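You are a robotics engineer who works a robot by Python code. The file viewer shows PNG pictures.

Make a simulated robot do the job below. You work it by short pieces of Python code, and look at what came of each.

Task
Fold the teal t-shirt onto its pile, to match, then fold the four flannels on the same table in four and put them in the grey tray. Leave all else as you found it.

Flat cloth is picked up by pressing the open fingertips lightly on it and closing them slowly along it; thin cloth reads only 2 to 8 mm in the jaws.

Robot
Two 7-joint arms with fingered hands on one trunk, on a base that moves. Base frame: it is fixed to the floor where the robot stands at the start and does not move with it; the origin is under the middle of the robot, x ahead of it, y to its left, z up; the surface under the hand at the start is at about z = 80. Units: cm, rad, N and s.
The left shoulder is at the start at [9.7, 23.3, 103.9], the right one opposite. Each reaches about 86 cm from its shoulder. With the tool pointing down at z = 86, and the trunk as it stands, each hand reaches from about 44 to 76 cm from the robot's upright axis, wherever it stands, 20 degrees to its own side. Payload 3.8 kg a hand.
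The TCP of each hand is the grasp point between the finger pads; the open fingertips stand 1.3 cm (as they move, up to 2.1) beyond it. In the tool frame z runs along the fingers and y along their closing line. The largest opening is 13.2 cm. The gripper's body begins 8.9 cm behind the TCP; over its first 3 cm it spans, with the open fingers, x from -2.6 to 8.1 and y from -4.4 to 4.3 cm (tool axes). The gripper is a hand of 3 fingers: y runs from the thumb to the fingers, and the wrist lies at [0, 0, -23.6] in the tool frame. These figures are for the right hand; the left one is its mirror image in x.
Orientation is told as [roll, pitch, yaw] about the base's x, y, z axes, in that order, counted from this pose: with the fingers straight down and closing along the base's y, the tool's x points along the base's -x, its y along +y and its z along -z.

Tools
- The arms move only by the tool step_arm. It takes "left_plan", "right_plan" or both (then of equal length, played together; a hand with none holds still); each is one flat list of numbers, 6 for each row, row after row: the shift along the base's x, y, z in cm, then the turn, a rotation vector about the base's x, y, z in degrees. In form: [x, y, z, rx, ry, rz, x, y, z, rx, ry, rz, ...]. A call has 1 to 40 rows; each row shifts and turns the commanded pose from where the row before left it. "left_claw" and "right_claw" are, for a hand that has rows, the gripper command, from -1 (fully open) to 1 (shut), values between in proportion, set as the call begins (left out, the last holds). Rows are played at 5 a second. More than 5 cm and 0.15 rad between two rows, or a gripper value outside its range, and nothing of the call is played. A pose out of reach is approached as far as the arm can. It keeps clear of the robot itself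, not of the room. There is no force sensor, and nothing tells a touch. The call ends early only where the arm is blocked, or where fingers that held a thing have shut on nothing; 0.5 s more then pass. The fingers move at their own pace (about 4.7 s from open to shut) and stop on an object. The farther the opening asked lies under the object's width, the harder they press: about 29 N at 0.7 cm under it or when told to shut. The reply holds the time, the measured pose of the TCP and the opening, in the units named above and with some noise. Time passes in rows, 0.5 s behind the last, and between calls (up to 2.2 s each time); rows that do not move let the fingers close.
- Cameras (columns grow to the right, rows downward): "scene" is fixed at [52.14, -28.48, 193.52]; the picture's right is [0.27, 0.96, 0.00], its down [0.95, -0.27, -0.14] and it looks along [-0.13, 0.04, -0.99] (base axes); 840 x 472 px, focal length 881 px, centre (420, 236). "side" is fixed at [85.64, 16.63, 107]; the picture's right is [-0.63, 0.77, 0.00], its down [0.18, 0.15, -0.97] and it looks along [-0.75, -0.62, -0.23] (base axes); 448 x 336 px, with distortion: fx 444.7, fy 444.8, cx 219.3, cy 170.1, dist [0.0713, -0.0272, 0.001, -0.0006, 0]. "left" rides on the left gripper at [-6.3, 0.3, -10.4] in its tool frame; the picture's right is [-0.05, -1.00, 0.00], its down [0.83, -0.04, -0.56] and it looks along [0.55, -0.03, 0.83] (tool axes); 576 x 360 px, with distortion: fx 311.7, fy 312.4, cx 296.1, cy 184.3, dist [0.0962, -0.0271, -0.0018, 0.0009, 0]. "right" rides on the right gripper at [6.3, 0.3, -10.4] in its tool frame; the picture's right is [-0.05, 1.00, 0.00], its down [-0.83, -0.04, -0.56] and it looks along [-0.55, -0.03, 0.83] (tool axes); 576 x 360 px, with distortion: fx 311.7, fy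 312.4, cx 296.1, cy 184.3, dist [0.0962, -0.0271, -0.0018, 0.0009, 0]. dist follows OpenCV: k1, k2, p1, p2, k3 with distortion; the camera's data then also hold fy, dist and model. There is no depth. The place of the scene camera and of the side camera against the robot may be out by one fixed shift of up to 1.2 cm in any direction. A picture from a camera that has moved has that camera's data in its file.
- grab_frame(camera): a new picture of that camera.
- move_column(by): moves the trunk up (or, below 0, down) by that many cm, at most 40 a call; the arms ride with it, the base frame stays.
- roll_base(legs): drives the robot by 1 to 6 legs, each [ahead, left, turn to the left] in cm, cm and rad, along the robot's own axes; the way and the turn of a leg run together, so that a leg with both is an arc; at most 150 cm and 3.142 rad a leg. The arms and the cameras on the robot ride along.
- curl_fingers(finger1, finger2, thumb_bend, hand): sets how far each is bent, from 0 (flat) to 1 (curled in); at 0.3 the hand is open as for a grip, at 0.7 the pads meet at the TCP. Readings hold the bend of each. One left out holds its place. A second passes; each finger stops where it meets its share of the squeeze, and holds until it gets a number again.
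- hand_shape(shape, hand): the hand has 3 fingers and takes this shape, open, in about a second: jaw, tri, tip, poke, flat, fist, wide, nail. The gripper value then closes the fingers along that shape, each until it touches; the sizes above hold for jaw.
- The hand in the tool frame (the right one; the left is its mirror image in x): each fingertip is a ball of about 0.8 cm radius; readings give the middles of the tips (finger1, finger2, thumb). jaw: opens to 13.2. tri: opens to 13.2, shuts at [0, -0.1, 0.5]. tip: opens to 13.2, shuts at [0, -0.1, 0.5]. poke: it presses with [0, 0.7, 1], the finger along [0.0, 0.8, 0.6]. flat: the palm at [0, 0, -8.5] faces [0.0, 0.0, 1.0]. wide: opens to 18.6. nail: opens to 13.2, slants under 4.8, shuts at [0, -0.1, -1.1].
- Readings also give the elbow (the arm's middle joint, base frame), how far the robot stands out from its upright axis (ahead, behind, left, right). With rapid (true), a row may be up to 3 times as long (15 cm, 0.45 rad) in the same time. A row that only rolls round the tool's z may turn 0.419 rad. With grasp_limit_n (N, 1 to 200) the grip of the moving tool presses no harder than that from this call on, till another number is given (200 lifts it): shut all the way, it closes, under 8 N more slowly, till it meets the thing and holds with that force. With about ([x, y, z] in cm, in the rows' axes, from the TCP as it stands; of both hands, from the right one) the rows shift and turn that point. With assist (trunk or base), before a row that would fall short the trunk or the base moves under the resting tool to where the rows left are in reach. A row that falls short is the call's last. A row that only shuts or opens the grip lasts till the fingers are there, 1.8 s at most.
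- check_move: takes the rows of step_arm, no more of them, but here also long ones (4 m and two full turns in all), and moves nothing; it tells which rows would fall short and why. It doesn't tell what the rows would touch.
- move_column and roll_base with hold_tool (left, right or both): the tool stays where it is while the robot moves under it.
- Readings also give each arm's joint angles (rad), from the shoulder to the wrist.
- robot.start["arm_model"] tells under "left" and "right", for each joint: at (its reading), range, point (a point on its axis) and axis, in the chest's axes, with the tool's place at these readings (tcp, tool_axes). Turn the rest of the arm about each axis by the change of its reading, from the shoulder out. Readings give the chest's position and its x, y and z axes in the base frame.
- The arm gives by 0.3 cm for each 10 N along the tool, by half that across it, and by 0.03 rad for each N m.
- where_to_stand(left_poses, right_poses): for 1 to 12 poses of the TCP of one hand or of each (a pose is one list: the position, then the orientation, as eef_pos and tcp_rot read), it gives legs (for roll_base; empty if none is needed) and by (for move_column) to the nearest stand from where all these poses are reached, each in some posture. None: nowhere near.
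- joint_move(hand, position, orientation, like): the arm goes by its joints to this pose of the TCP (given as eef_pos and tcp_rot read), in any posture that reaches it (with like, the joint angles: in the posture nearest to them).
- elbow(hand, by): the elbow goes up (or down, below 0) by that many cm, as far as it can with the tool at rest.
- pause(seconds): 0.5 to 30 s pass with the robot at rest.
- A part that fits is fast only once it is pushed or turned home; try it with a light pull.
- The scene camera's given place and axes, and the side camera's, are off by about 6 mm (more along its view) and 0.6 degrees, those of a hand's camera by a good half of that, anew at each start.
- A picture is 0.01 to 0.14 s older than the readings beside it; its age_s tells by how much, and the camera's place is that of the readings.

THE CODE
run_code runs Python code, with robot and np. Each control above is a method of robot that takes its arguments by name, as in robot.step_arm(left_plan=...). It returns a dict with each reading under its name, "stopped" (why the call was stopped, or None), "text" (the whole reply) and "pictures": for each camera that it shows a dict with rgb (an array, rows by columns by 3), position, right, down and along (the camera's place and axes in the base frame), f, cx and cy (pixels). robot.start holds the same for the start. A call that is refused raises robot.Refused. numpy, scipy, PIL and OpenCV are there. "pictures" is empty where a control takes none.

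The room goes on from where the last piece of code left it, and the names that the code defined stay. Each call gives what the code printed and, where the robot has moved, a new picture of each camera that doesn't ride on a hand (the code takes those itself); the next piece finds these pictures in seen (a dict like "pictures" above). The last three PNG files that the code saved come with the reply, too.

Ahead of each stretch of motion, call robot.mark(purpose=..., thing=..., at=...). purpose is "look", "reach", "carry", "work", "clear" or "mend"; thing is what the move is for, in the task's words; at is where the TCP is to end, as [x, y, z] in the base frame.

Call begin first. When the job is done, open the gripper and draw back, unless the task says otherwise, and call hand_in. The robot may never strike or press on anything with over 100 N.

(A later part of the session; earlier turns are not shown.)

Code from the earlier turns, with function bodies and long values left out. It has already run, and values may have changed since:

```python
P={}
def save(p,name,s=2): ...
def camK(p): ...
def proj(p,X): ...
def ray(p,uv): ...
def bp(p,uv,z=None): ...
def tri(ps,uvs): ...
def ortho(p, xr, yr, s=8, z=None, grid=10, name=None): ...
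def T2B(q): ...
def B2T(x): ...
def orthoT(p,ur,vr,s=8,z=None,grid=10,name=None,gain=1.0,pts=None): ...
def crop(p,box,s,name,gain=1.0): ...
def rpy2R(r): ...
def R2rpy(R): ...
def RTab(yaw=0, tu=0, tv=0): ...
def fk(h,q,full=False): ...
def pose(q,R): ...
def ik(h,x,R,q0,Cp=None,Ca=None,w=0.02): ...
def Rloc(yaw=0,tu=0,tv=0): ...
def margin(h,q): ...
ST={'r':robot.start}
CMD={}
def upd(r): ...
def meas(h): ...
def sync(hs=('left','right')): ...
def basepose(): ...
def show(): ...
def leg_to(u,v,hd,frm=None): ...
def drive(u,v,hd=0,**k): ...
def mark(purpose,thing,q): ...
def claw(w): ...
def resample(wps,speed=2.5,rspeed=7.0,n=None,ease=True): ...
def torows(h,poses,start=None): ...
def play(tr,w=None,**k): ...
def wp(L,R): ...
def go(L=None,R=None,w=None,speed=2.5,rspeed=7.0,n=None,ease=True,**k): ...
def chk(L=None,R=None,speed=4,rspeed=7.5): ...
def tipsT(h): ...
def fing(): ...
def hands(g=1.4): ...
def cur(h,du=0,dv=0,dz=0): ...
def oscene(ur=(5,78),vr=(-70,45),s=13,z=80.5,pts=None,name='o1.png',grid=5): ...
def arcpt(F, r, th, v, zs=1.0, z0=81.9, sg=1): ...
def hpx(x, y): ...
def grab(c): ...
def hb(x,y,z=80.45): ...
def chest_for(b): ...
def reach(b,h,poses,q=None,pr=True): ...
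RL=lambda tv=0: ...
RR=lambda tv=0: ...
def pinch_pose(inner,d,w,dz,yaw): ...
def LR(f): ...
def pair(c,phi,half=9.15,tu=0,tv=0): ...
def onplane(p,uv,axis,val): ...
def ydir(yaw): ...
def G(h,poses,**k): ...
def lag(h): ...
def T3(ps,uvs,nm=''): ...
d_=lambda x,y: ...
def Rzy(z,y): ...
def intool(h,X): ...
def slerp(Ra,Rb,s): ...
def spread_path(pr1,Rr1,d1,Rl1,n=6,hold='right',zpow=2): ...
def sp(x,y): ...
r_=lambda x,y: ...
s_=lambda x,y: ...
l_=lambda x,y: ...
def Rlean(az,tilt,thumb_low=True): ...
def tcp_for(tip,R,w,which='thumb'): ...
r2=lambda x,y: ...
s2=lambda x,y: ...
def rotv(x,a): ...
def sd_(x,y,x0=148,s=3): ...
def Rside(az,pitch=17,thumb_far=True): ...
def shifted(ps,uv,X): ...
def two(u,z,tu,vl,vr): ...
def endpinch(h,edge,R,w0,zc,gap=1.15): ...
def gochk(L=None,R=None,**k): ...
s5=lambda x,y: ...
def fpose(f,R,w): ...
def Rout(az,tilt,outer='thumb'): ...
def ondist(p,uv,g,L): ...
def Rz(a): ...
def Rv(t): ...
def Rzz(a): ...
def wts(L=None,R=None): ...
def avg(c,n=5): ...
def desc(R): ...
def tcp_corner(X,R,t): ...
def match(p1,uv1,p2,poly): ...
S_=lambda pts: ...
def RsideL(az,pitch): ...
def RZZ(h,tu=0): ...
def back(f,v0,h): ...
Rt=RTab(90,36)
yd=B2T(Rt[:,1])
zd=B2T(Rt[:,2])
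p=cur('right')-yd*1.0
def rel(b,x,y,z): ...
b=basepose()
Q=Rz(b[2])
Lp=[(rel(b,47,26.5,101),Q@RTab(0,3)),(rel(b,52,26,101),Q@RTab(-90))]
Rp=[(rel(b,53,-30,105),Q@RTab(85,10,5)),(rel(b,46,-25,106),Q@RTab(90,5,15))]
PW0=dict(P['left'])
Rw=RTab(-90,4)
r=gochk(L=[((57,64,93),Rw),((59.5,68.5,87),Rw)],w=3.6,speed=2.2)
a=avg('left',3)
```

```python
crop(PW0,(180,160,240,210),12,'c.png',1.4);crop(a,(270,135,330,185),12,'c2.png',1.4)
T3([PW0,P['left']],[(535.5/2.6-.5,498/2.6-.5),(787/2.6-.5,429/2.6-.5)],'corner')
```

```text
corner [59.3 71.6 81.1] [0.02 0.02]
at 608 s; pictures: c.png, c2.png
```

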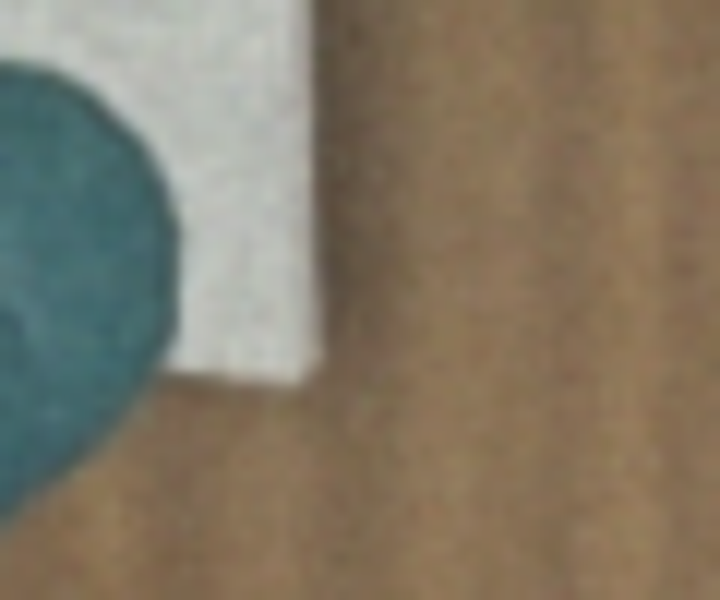

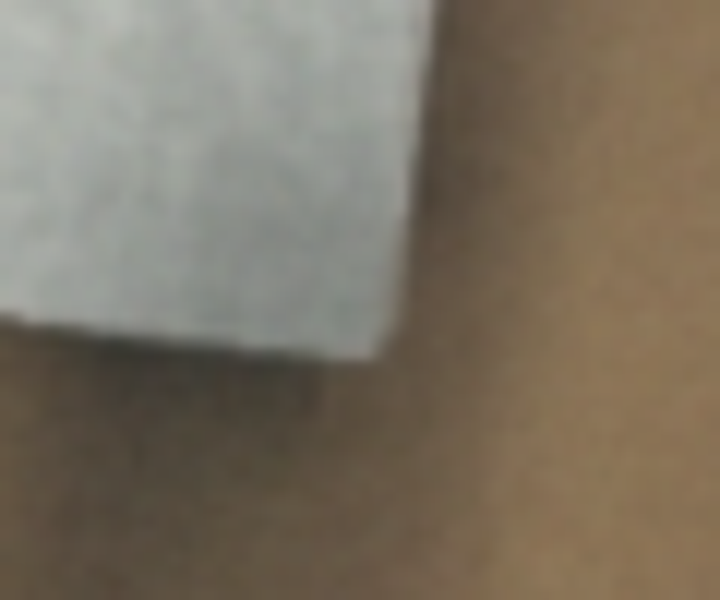

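```python
r=gochk(L=[((60.6,69.7,83.2),Rw),((60.7,69.8,81.45),Rw)],speed=1.2)
show();print(tipsT('left'));crop(avg('left',2),(100,0,480,260),3,'c3.png',1.4)
```

```text
left hand would fall short: row 1, 2 (row 1: joint 7 at its end (1 is at the shoulder); short by 2.0 cm and 0.0 rad; another posture of the arm reaches the last pose; with assist the robot looks for a place from which the rows are in reach)
left fingertips at the last pose, as now bent (base frame): [[82.0, 44.7, 81.1], [82.7, 47.0, 81.1], [77.3, 47.5, 80.9]]
NOT MOVED
left [59.47 68.52 86.95] cmd [59.5 68.5 87. ] z [ 0.07 -0.   -1.  ] y [1.   0.   0.07] w 3.54 q [ 1.56  0.93 -1.63  0.8  -1.27  1.22 -3.01]
right [ 44.88   4.95 105.93] cmd [ 44.9    4.91 105.94] z [ 0.08  0.25 -0.96] y [-1.    0.   -0.09] w 4.47 q [ 1.96  1.47 -1.64  1.85 -1.1   1.24  0.72]
base [-2.1 28.7  1.4] t 607.7 chest [6.83, 28.15, 117.44]
[[61.98855599 67.28817046 86.63288122]
 [62.14470465 69.68830492 86.67948753]
 [56.77316615 68.4964411  86.37463547]]
at 608 s; pictures: scene, side, c3.png
```

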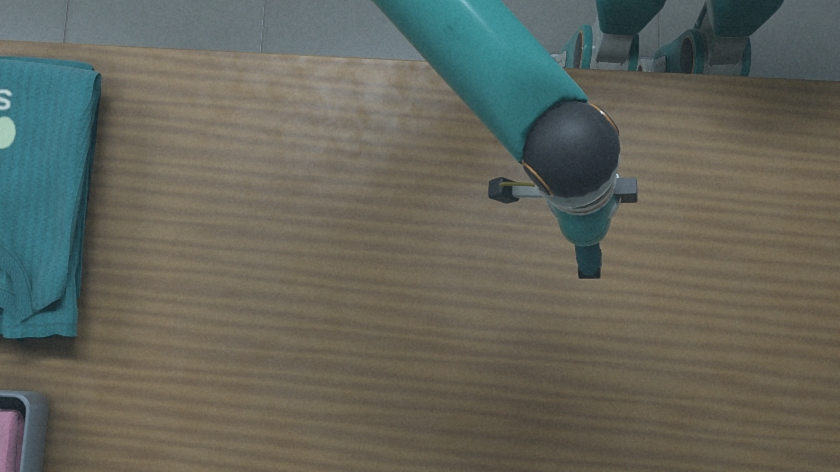

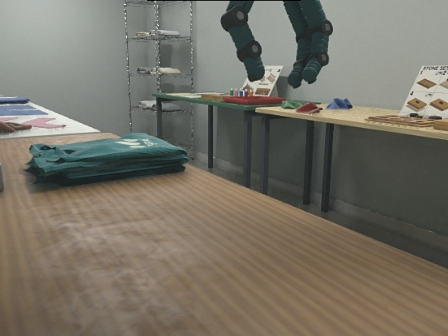

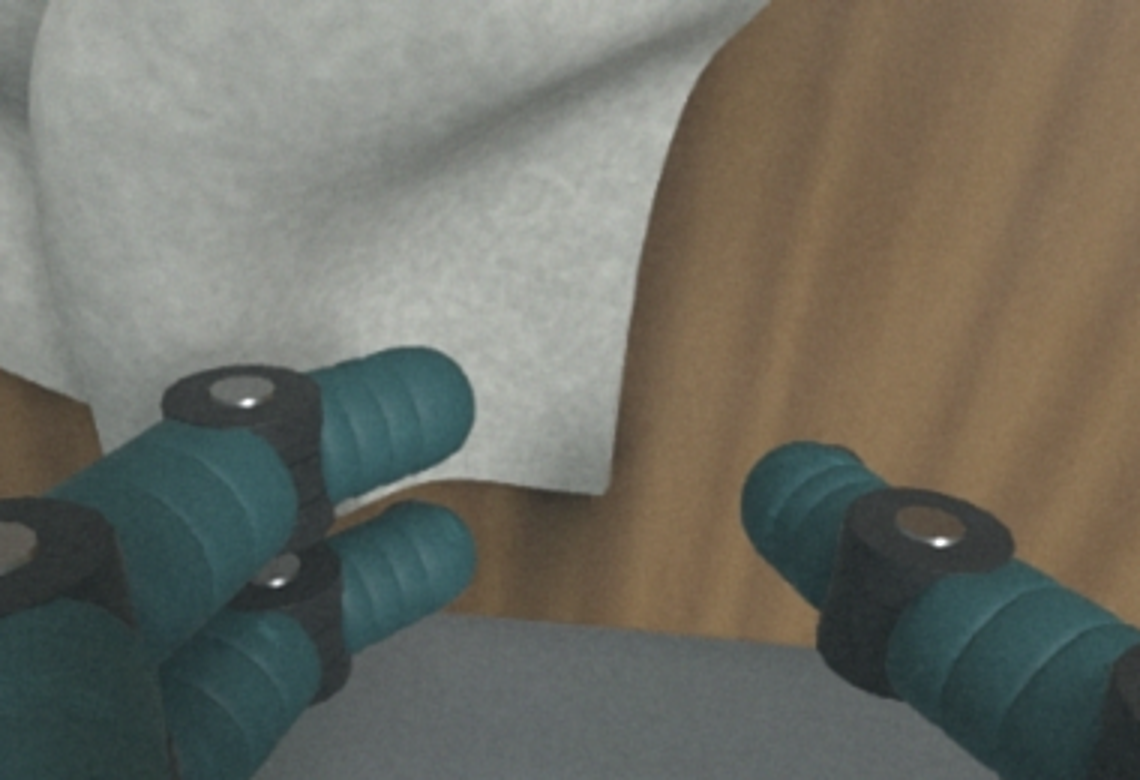

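```python
Rw=Rout(-164,4,'thumb');print(desc(Rw))
r=gochk(L=[((60.5,69.2,83.4),Rw),((60.6,69.3,81.45),Rw)],speed=1.2,rspeed=5)
show();print(tipsT('left'));crop(avg('left',2),(100,0,480,260),3,'c3.png',1.4)
```

```text
x[-0.28  0.96  0.  ] y[0.96 0.27 0.07] z[ 0.07  0.02 -1.  ]
every row is in reach
left fingertips at the last pose, as now bent (base frame): [[82.2, 44.9, 81.1], [82.3, 47.3, 81.1], [76.9, 46.4, 80.9]]
left [60.58 69.31 81.59] cmd [60.6  69.3  81.45] z [ 0.06  0.02 -1.  ] y [0.96 0.27 0.07] w 3.54 q [ 1.47  0.74 -1.62  0.47 -1.24  1.2  -2.89]
right [ 44.84   4.93 105.97] cmd [ 44.9    4.91 105.94] z [ 0.08  0.26 -0.96] y [-1.    0.   -0.09] w 4.47 q [ 1.96  1.47 -1.64  1.85 -1.1   1.24  0.72]
base [-2.1 28.7  1.4] t 609.6 chest [6.78, 28.15, 117.46]
[[63.34245404 68.81209119 81.25665658]
 [62.83890203 71.16374462 81.31463552]
 [57.99390994 68.55429058 81.0253238 ]]
at 610 s; pictures: scene, side, c3.png
```

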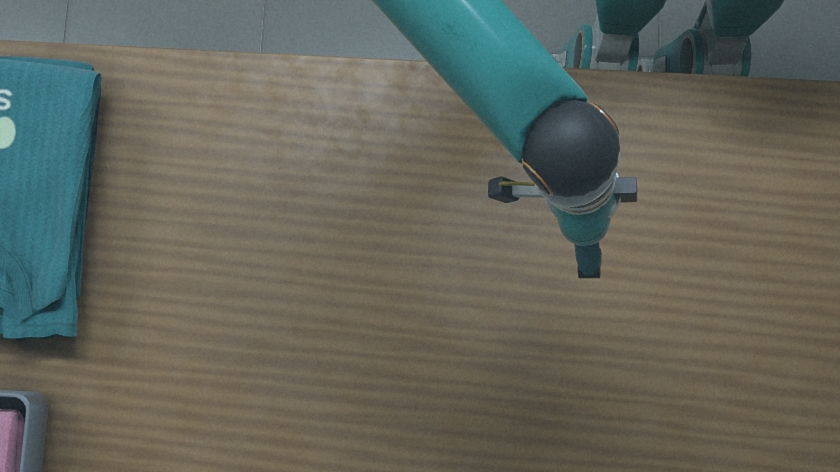

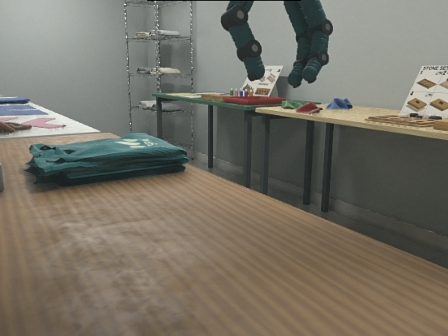

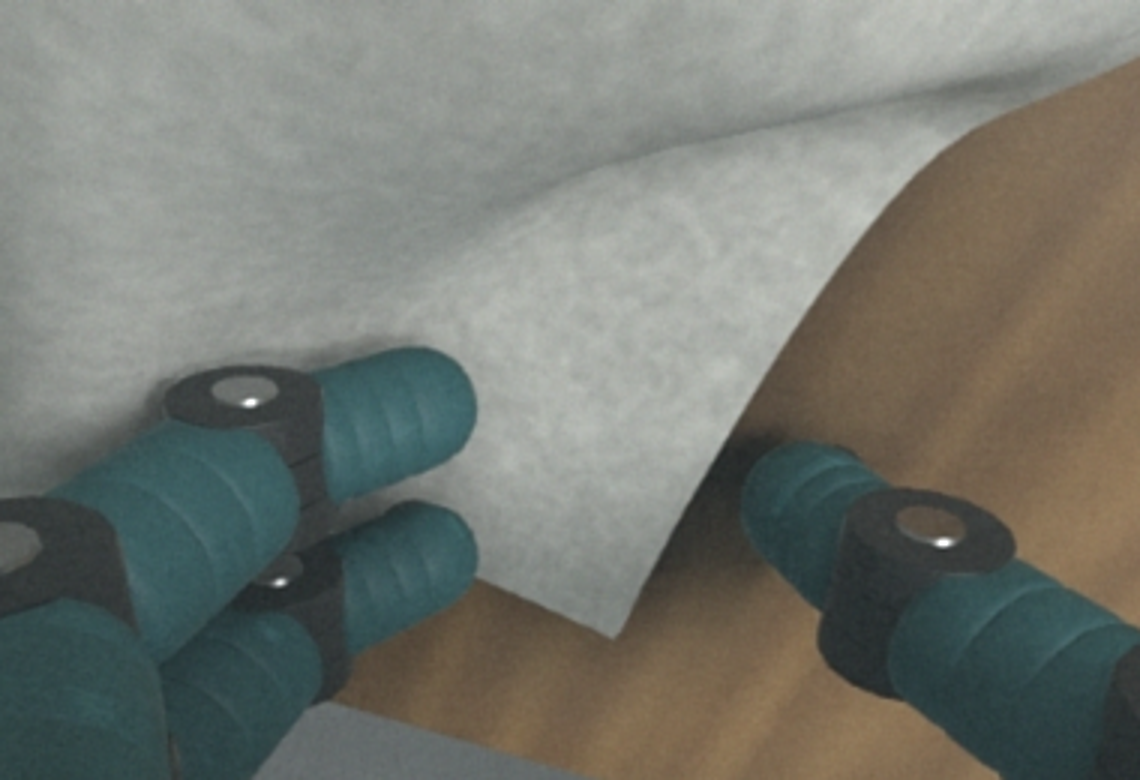

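```python
r=go(L=[(cur('left',0,0,0.05),None)],w=0,n=8,ease=False)
show();crop(avg('left',2),(100,0,480,260),3,'c2.png',1.4)
mark('carry','white flannel',[48,55,124])
r=gochk(L=[(cur('left',0,-1,7),None)],speed=1.5)
show();crop(avg('left',2),(100,0,480,260),3,'c3.png',1.4)
```

```text
left [60.58 69.29 81.6 ] cmd [60.6 69.3 81.5] z [ 0.06  0.02 -1.  ] y [0.96 0.27 0.07] w 0.0 q [ 1.47  0.74 -1.62  0.48 -1.25  1.2  -2.88]
right [ 44.85   4.94 105.98] cmd [ 44.9    4.91 105.94] z [ 0.08  0.26 -0.96] y [-1.    0.   -0.09] w 4.47 q [ 1.96  1.47 -1.64  1.85 -1.1   1.24  0.72]
base [-2.1 28.7  1.4] t 613.3 chest [6.82, 28.16, 117.45]
every row is in reach
left fingertips at the last pose, as now bent (base frame): [[79.8, 44.1, 88.2], [79.9, 46.5, 88.1], [78.9, 45.3, 88.2]]
left [60.6  68.34 88.55] cmd [60.6 68.3 88.5] z [ 0.07  0.02 -1.  ] y [0.96 0.27 0.07] w 0.0 q [ 1.58  0.88 -1.63  0.7  -1.27  1.27 -2.77]
right [ 44.87   4.95 105.98] cmd [ 44.9    4.91 105.94] z [ 0.08  0.26 -0.96] y [-1.    0.   -0.09] w 4.47 q [ 1.96  1.47 -1.64  1.85 -1.1   1.24  0.72]
base [-2.1 28.7  1.4] t 615.0 chest [6.83, 28.17, 117.45]
at 615 s; pictures: scene, side, c2.png, c3.png
```

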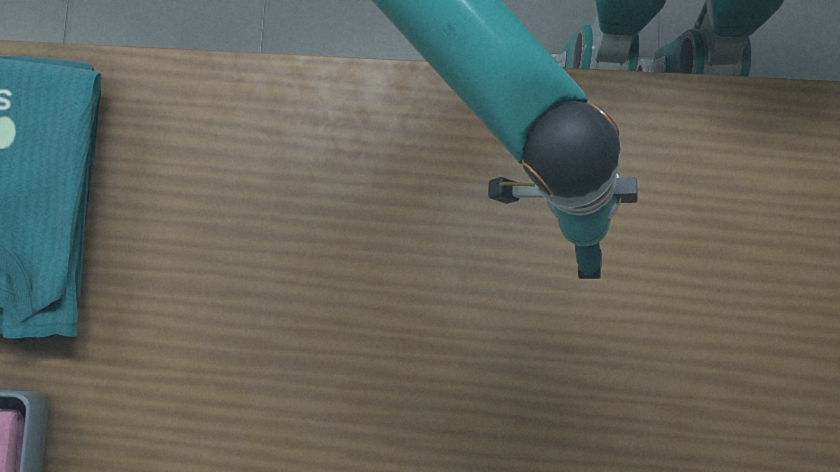

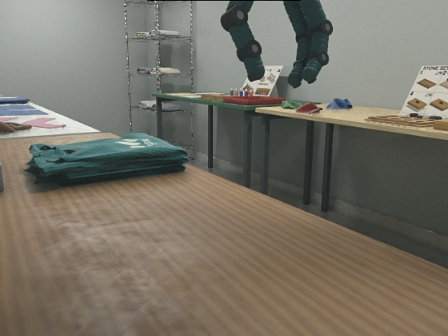

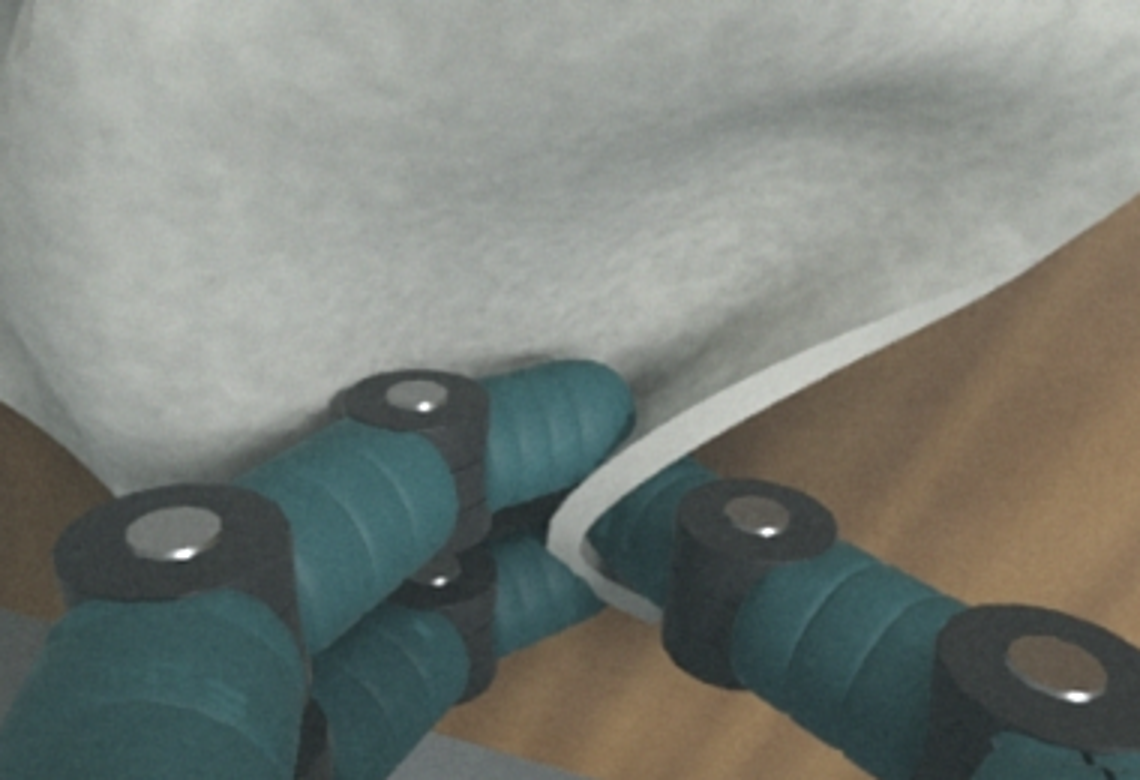

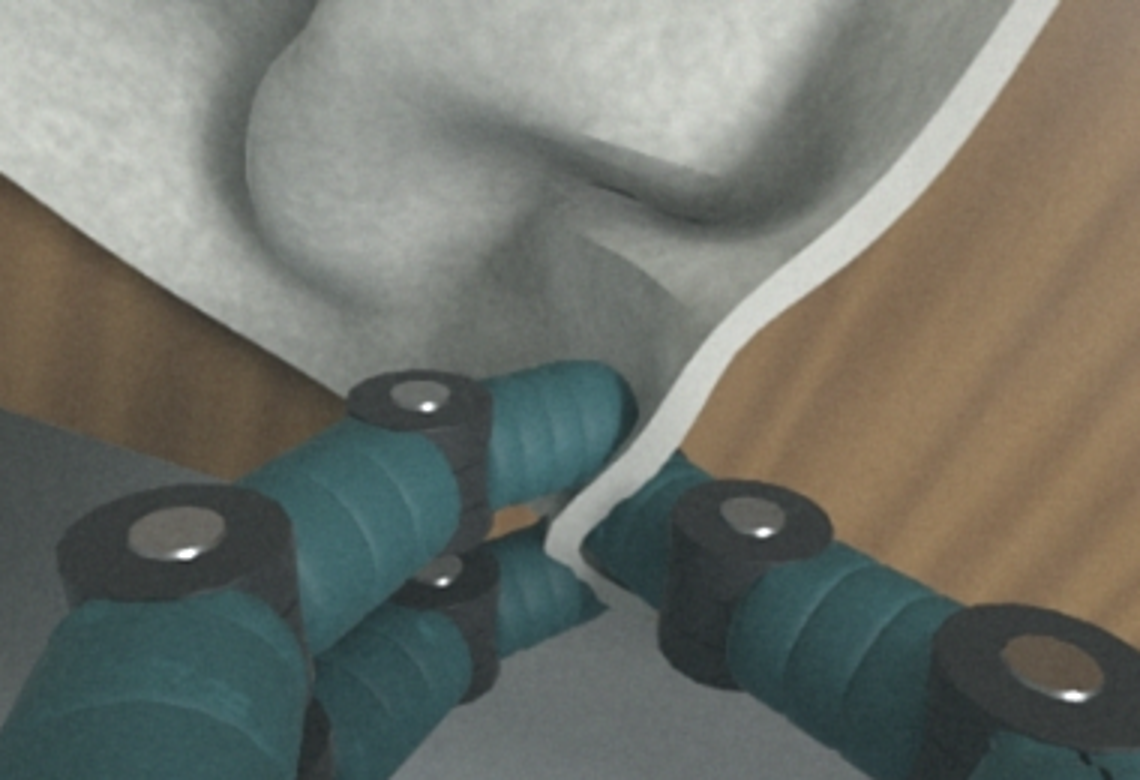

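```python
b=basepose()
RHw=Rz(b[2])@RTab(-90)
r=gochk(L=[((60,65.5,100),Rw),((56,58,113),slerp(Rw,RHw,.5)),(rel(b,46,19,123),RHw)],speed=2.4)
show();crop(avg('left',2),(0,0,576,360),2,'c3.png',1.4)
```

```text
every row is in reach
left fingertips at the last pose, as now bent (base frame): [[56.9, 31.1, 122.6], [57.5, 33.4, 122.6], [56.4, 32.5, 122.7]]
left [ 43.44  48.89 123.03] cmd [ 43.43  48.82 123.  ] z [-0.  0. -1.] y [1.   0.03 0.  ] w 0.0 q [ 2.26  1.1  -1.48  1.45 -1.03  1.84 -2.26]
right [ 44.88   4.96 105.96] cmd [ 44.9    4.91 105.94] z [ 0.08  0.25 -0.96] y [-1.    0.   -0.09] w 4.47 q [ 1.96  1.47 -1.64  1.85 -1.1   1.24  0.72]
base [-2.1 28.7  1.4] t 620.4 chest [6.85, 28.15, 117.41]
at 621 s; pictures: scene, side, c3.png
```

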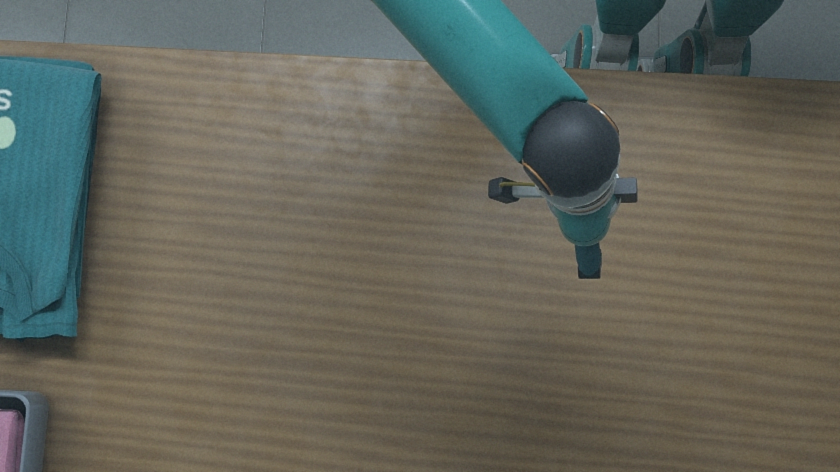

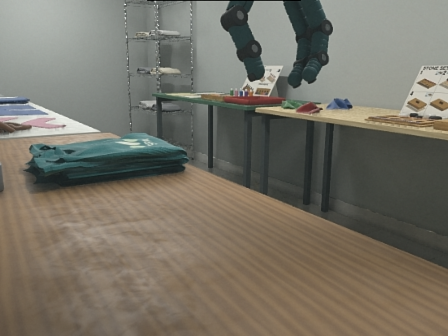

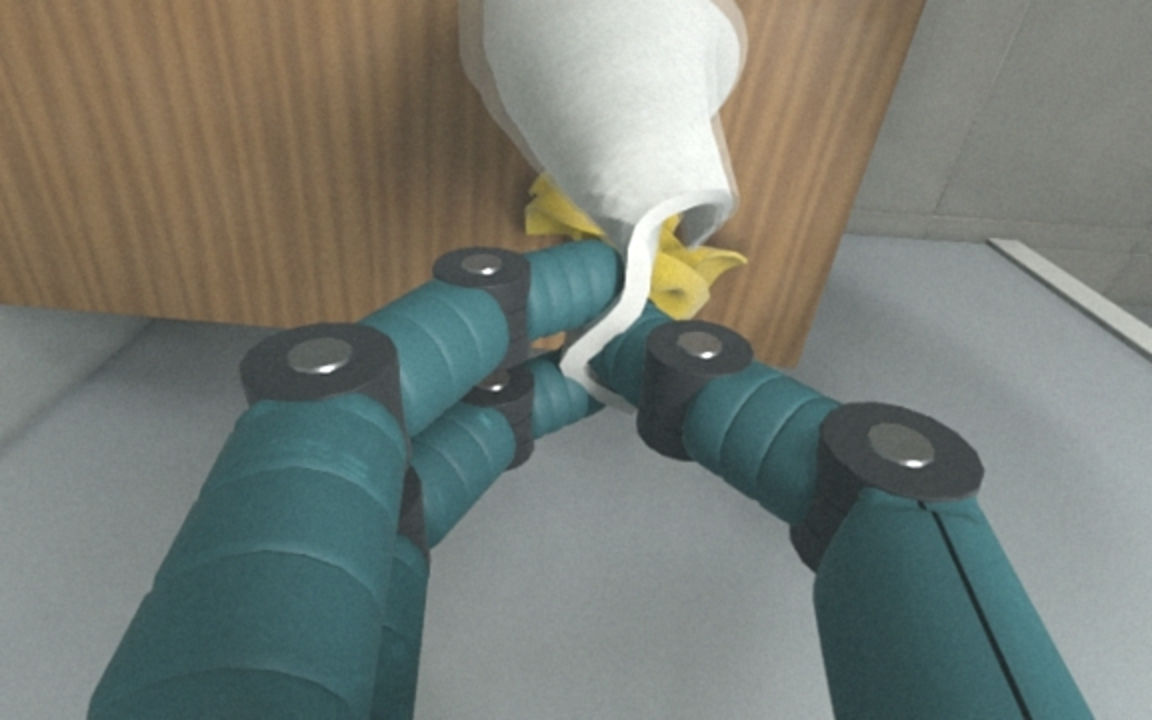

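```python
mark('carry','white flannel to the free middle of the table',[46,14,123])
r=drive(0,-5,0);print(r['stopped'])
upd(robot.pause(seconds=1.0))
show();hands(1.4);crop(grab('side'),(148,0,448,336),3,'c.png',1.5);crop(grab('scene'),(540,90,840,380),3.5,'c2.png',1.3)
```

```text
None
left [ 46.    15.48 123.02] cmd [ 45.96  15.55 123.03] z [-0.  0. -1.] y [ 1.    0.02 -0.  ] w 0.0 q [ 2.26  1.1  -1.48  1.45 -1.03  1.84 -2.26]
right [ 47.04 -28.46 105.96] cmd [ 47.   -28.39 105.99] z [ 0.09  0.25 -0.96] y [-1.    0.01 -0.09] w 4.47 q [ 1.96  1.47 -1.64  1.85 -1.1   1.24  0.72]
base [ 0.6 -4.2  1.1] t 625.6 chest [-1.45, -3.84, 117.43]
at 628 s; pictures: scene, side, hands.png, c.png, c2.png
```

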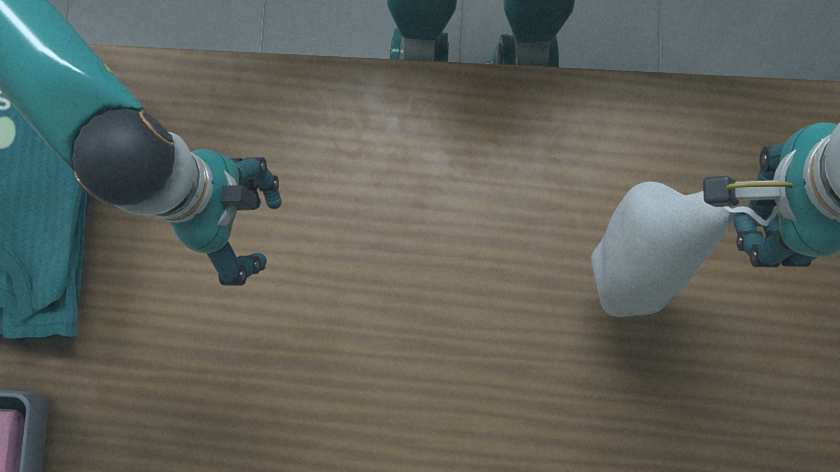

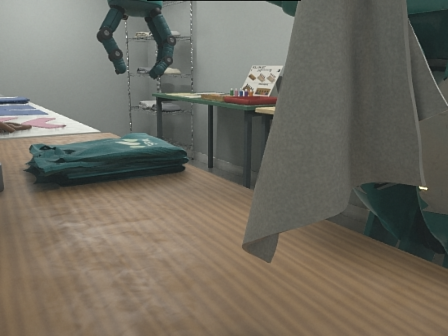

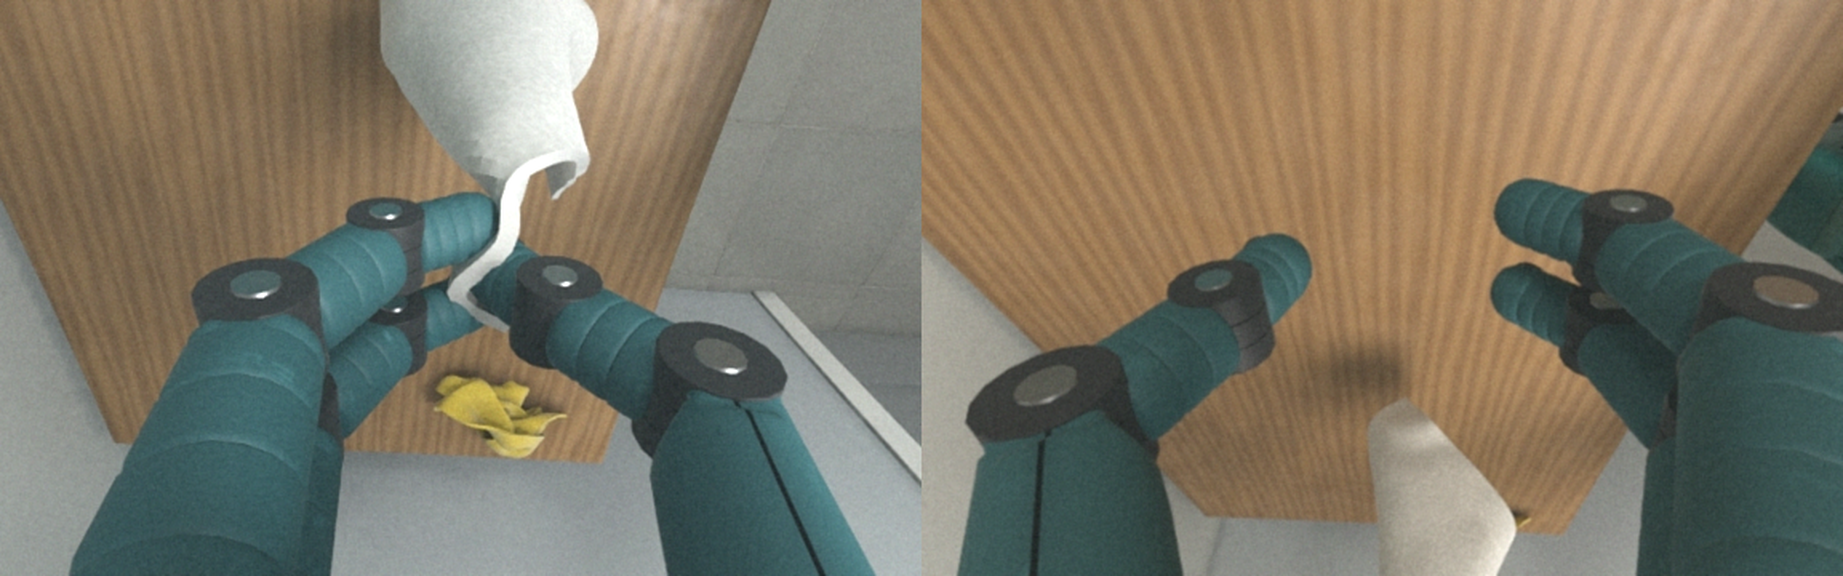

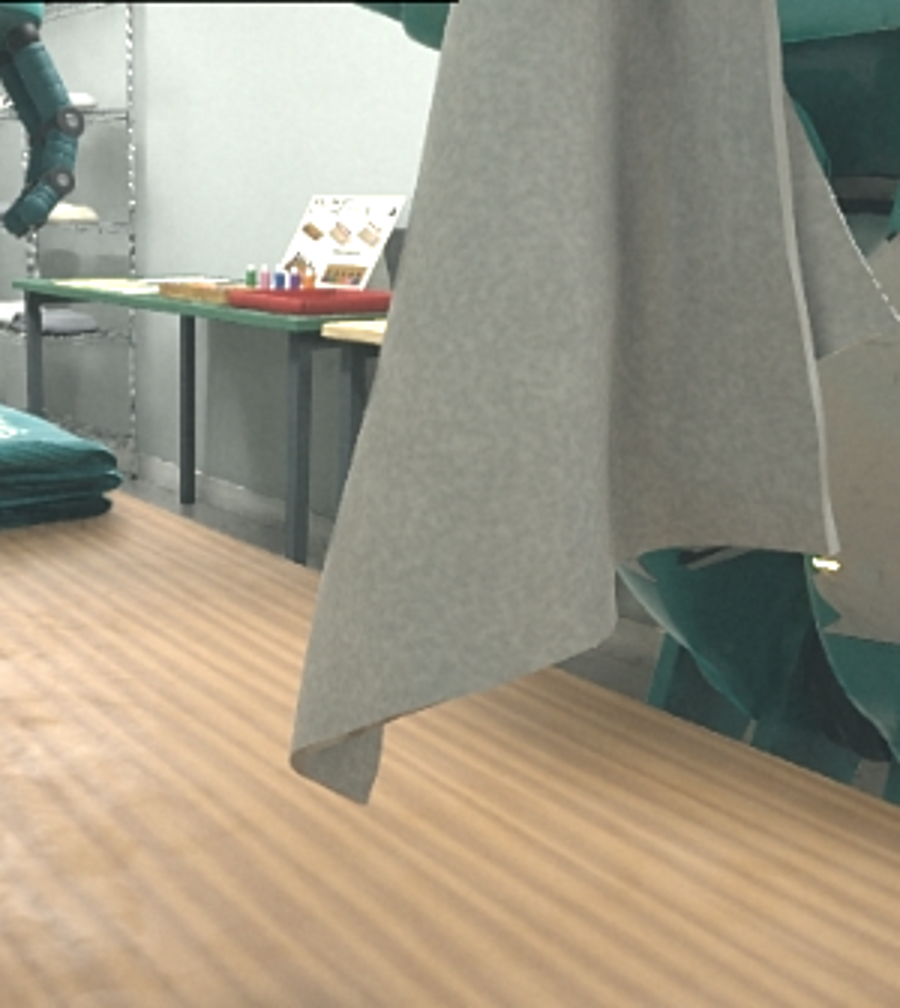

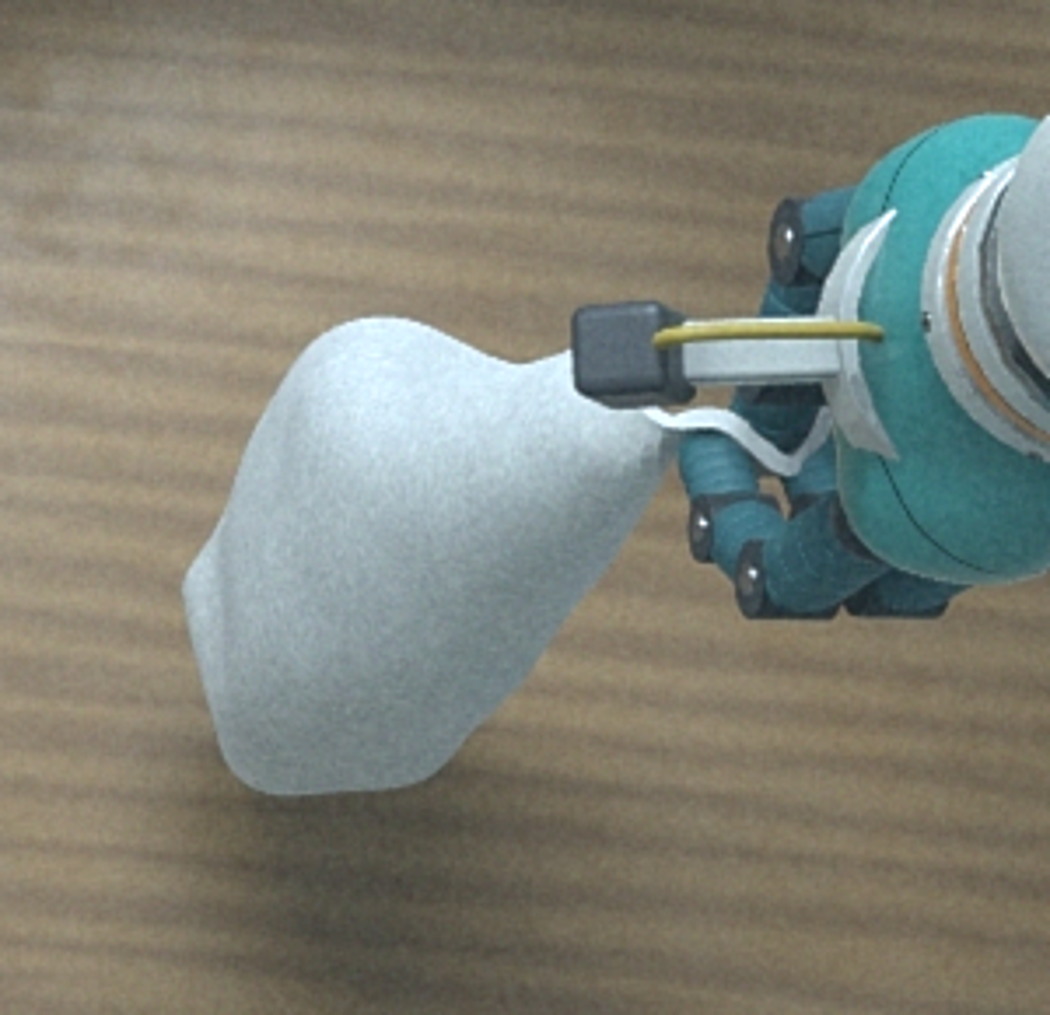

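```python
pl,Rl=meas('left')
E1=T3([P['left'],P['side']],[hpx(556,197)[1],(450,110)],'E1');print(E1-pl,np.linalg.norm(E1-pl))
for q in [(575,178),(588,160)]:
    e,X,m=match(P['left'],hpx(*q)[1],P['side'],[(409,30),(420,55),(435,83),(448,107)]);print(q,round(e,2),(X-pl).round(1))
for L_ in (24.5,25.5,26.5):
    print('E2',L_,(ondist(P['side'],(425.3,184),pl,L_)-pl).round(1))
crop(avg('left',3),(280,40,420,160),8,'c3.png',1.2);crop(avg('side',3),(348,0,448,220),5,'c.png',1.7)
```

```text
E1 [ 40.2  21.6 103.3] [0.09 0.09]
[ -5.79803751   6.12978789 -19.74214126] 21.46959897052263
(575, 178) 0.01 [ -5.7   3.1 -15.3]
(588, 160) 0.31 [ -5.7   1.6 -13.2]
code122:3: RuntimeWarning: invalid value encountered in sqrt
  c,v=ray(p,uv);c=B2T(c);v=B2T(v[0]);v/=np.linalg.norm(v);b=(c-g)@v;t=-b+np.sqrt(b*b-((c-g)@(c-g)-L*L));return c+t*v
E2 24.5 [nan nan nan]
E2 25.5 [nan nan nan]
E2 26.5 [ -3.    6.6 -25.5]
at 631 s; pictures: c3.png, c.png
```

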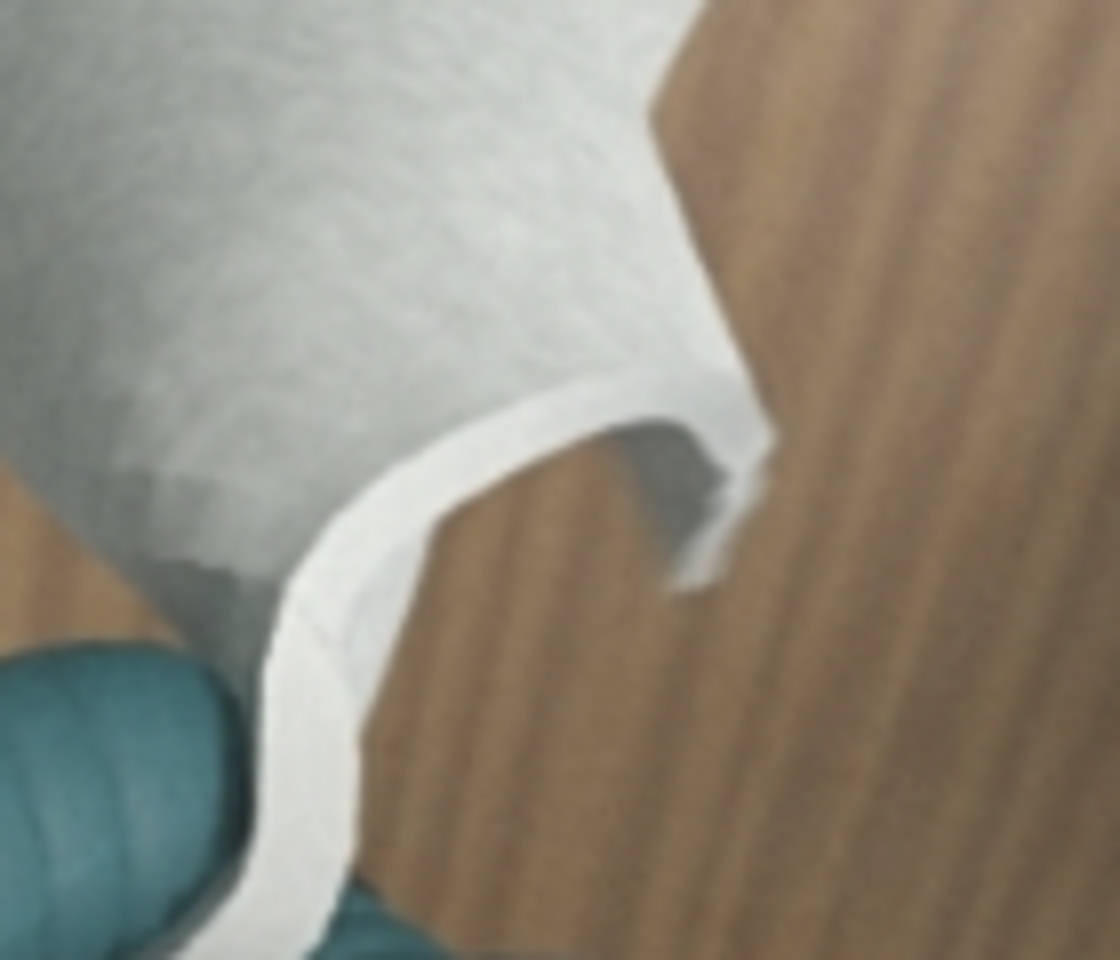

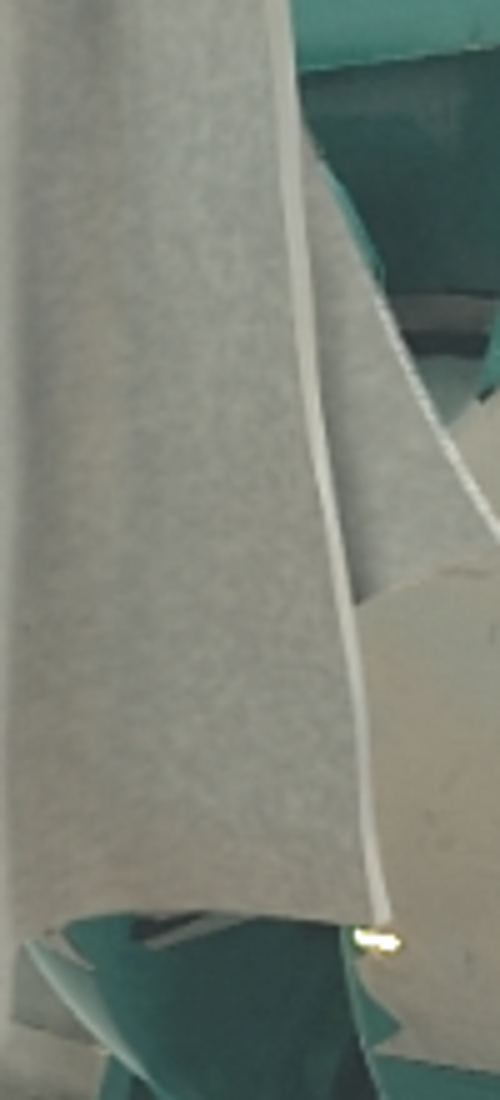

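```python
mark('reach','second corner of the white flannel',[49,7,105])
hold=np.array([44,14,124.])
Rgr=Rside(88,15)
pr,Rr_c=CMD['right']
wait=tcp_corner([49.8,7.5,104.5],Rgr,[1.5,0,10])
Lp=[((45.5,15,123.5),RTab(-30,0,0)),((44.7,14.5,124),RTab(30,0,5)),(hold,RTab(90,0,15))]
Rp=[(pr+(wait-pr)*s,slerp(Rr_c,Rgr,s)) for s in (1/3,2/3,1)]
r=gochk(Lp,Rp,w={'right':3.6},speed=2.5,rspeed=6.5)
upd(robot.pause(seconds=1.0))
show();print(B2T(np.array(r['right_elbow'])))
hands(1.4);crop(grab('side'),(148,0,448,300),3.3,'c.png',1.5);crop(grab('scene'),(480,120,840,400),3.3,'c2.png',1.3)
```

```text
every row is in reach
left fingertips at the last pose, as now bent (base frame): [[46.2, 0.4, 123.9], [45.4, -1.8, 123.3], [46.5, -0.9, 123.7]]
right fingertips at the last pose, as now bent (base frame): [[43.6, -16.3, 107.3], [43.7, -15.7, 109.6], [49.3, -18.3, 108.5]]
left [ 44.01  13.92 124.01] cmd [ 44.  14. 124.] z [-0.    0.26 -0.97] y [-1.  0.  0.] w 0.0 q [ 2.66  0.91 -2.04  1.47 -0.85  1.74  0.78]
right [ 49.53  -1.83 108.46] cmd [ 49.48  -1.77 108.54] z [ 0.04  0.97 -0.26] y [-1.    0.04 -0.  ] w 3.6 q [ 1.4   1.07 -1.19  1.75 -0.43  0.57  0.29]
base [ 0.6 -4.2  1.1] t 639.0 chest [-1.4, -3.85, 117.35]
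[ 29.92773477 -47.82886985 116.81      ]
at 641 s; pictures: scene, side, hands.png, c.png, c2.png
```

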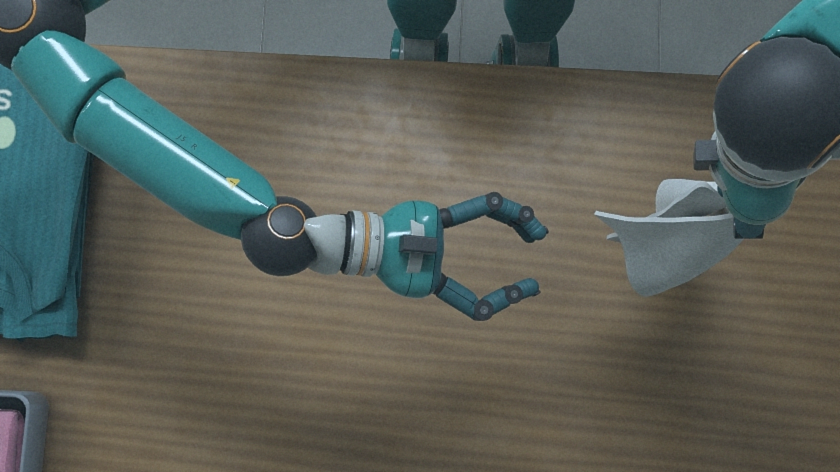

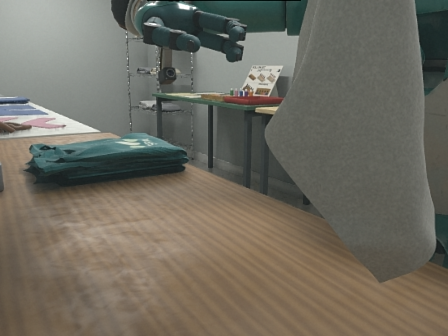

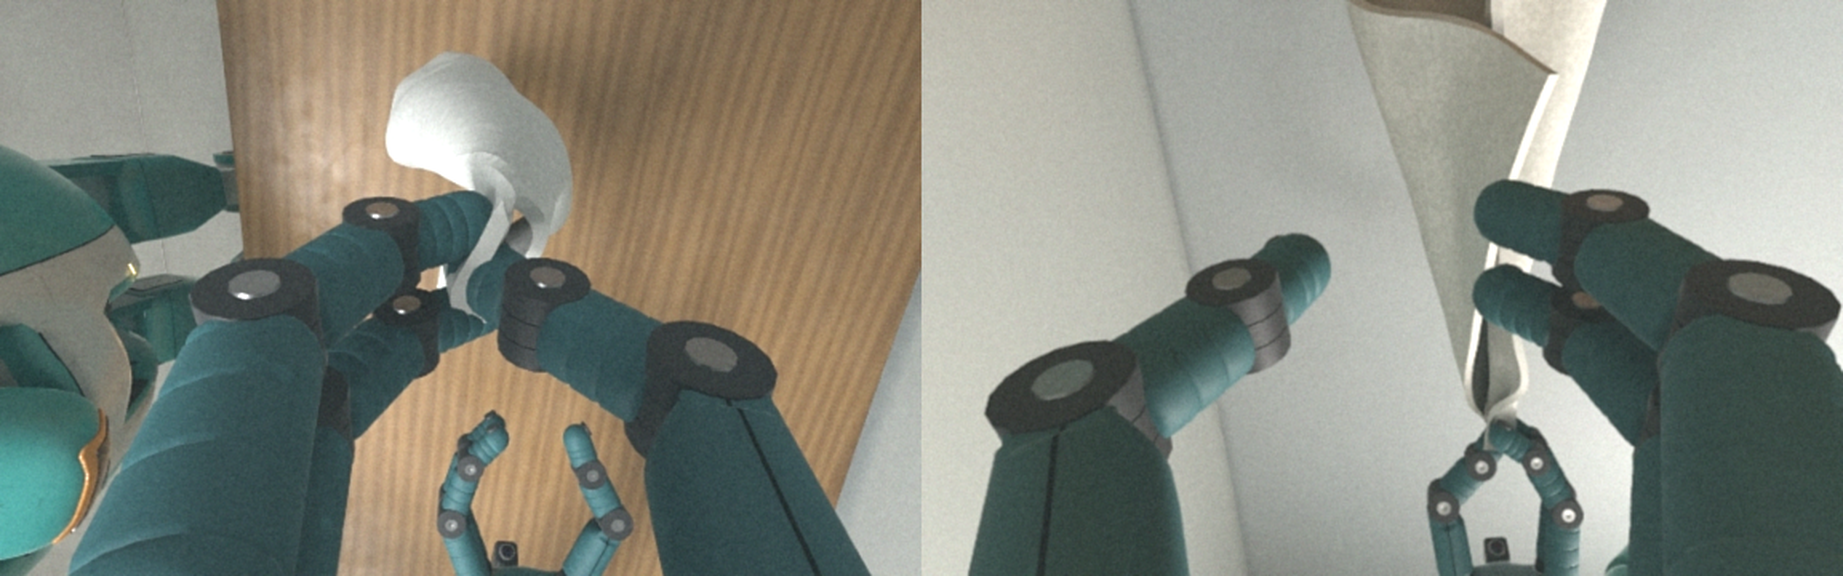

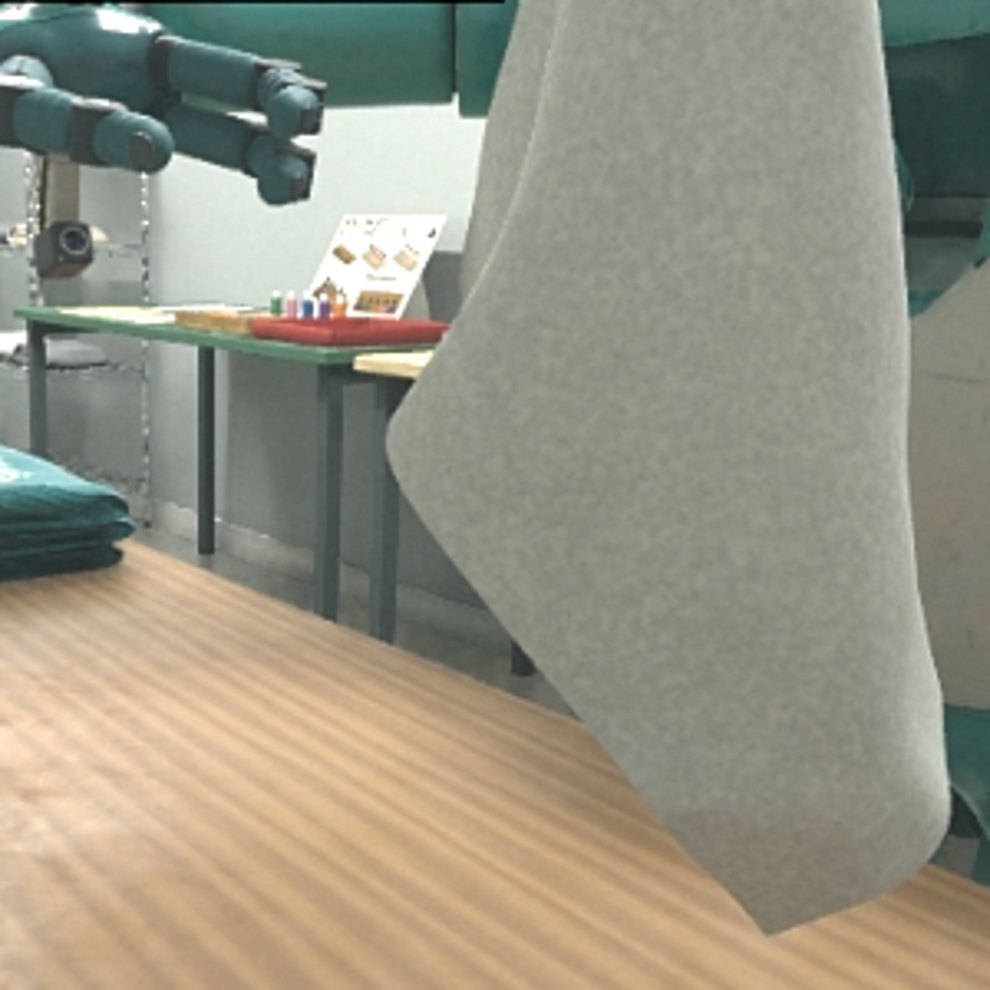

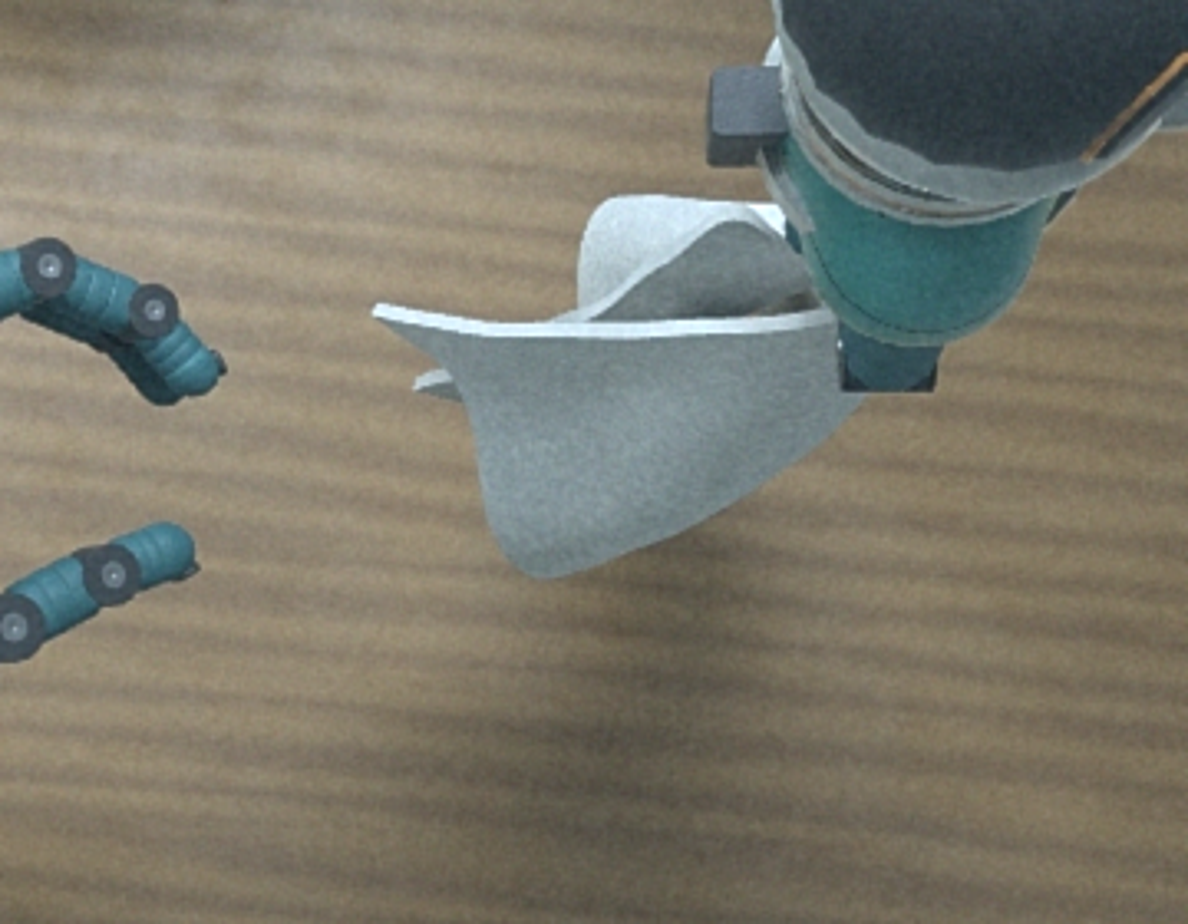

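```python
hands(1.4);ps=grab('scene');pd=grab('side')
crop(ps,(570,160,740,300),7,'c2.png',1.3);crop(P['right'],(240,0,460,290),4,'c3.png',1.3)
tp=tipsT('right');print(tp)
```

```text
[[ 46.94199309  -1.58040493 107.17531074]
 [ 46.91684178  -0.89913628 109.51920503]
 [ 52.14715514  -1.52890352 108.38420926]]
at 641 s; pictures: hands.png, c2.png, c3.png
```

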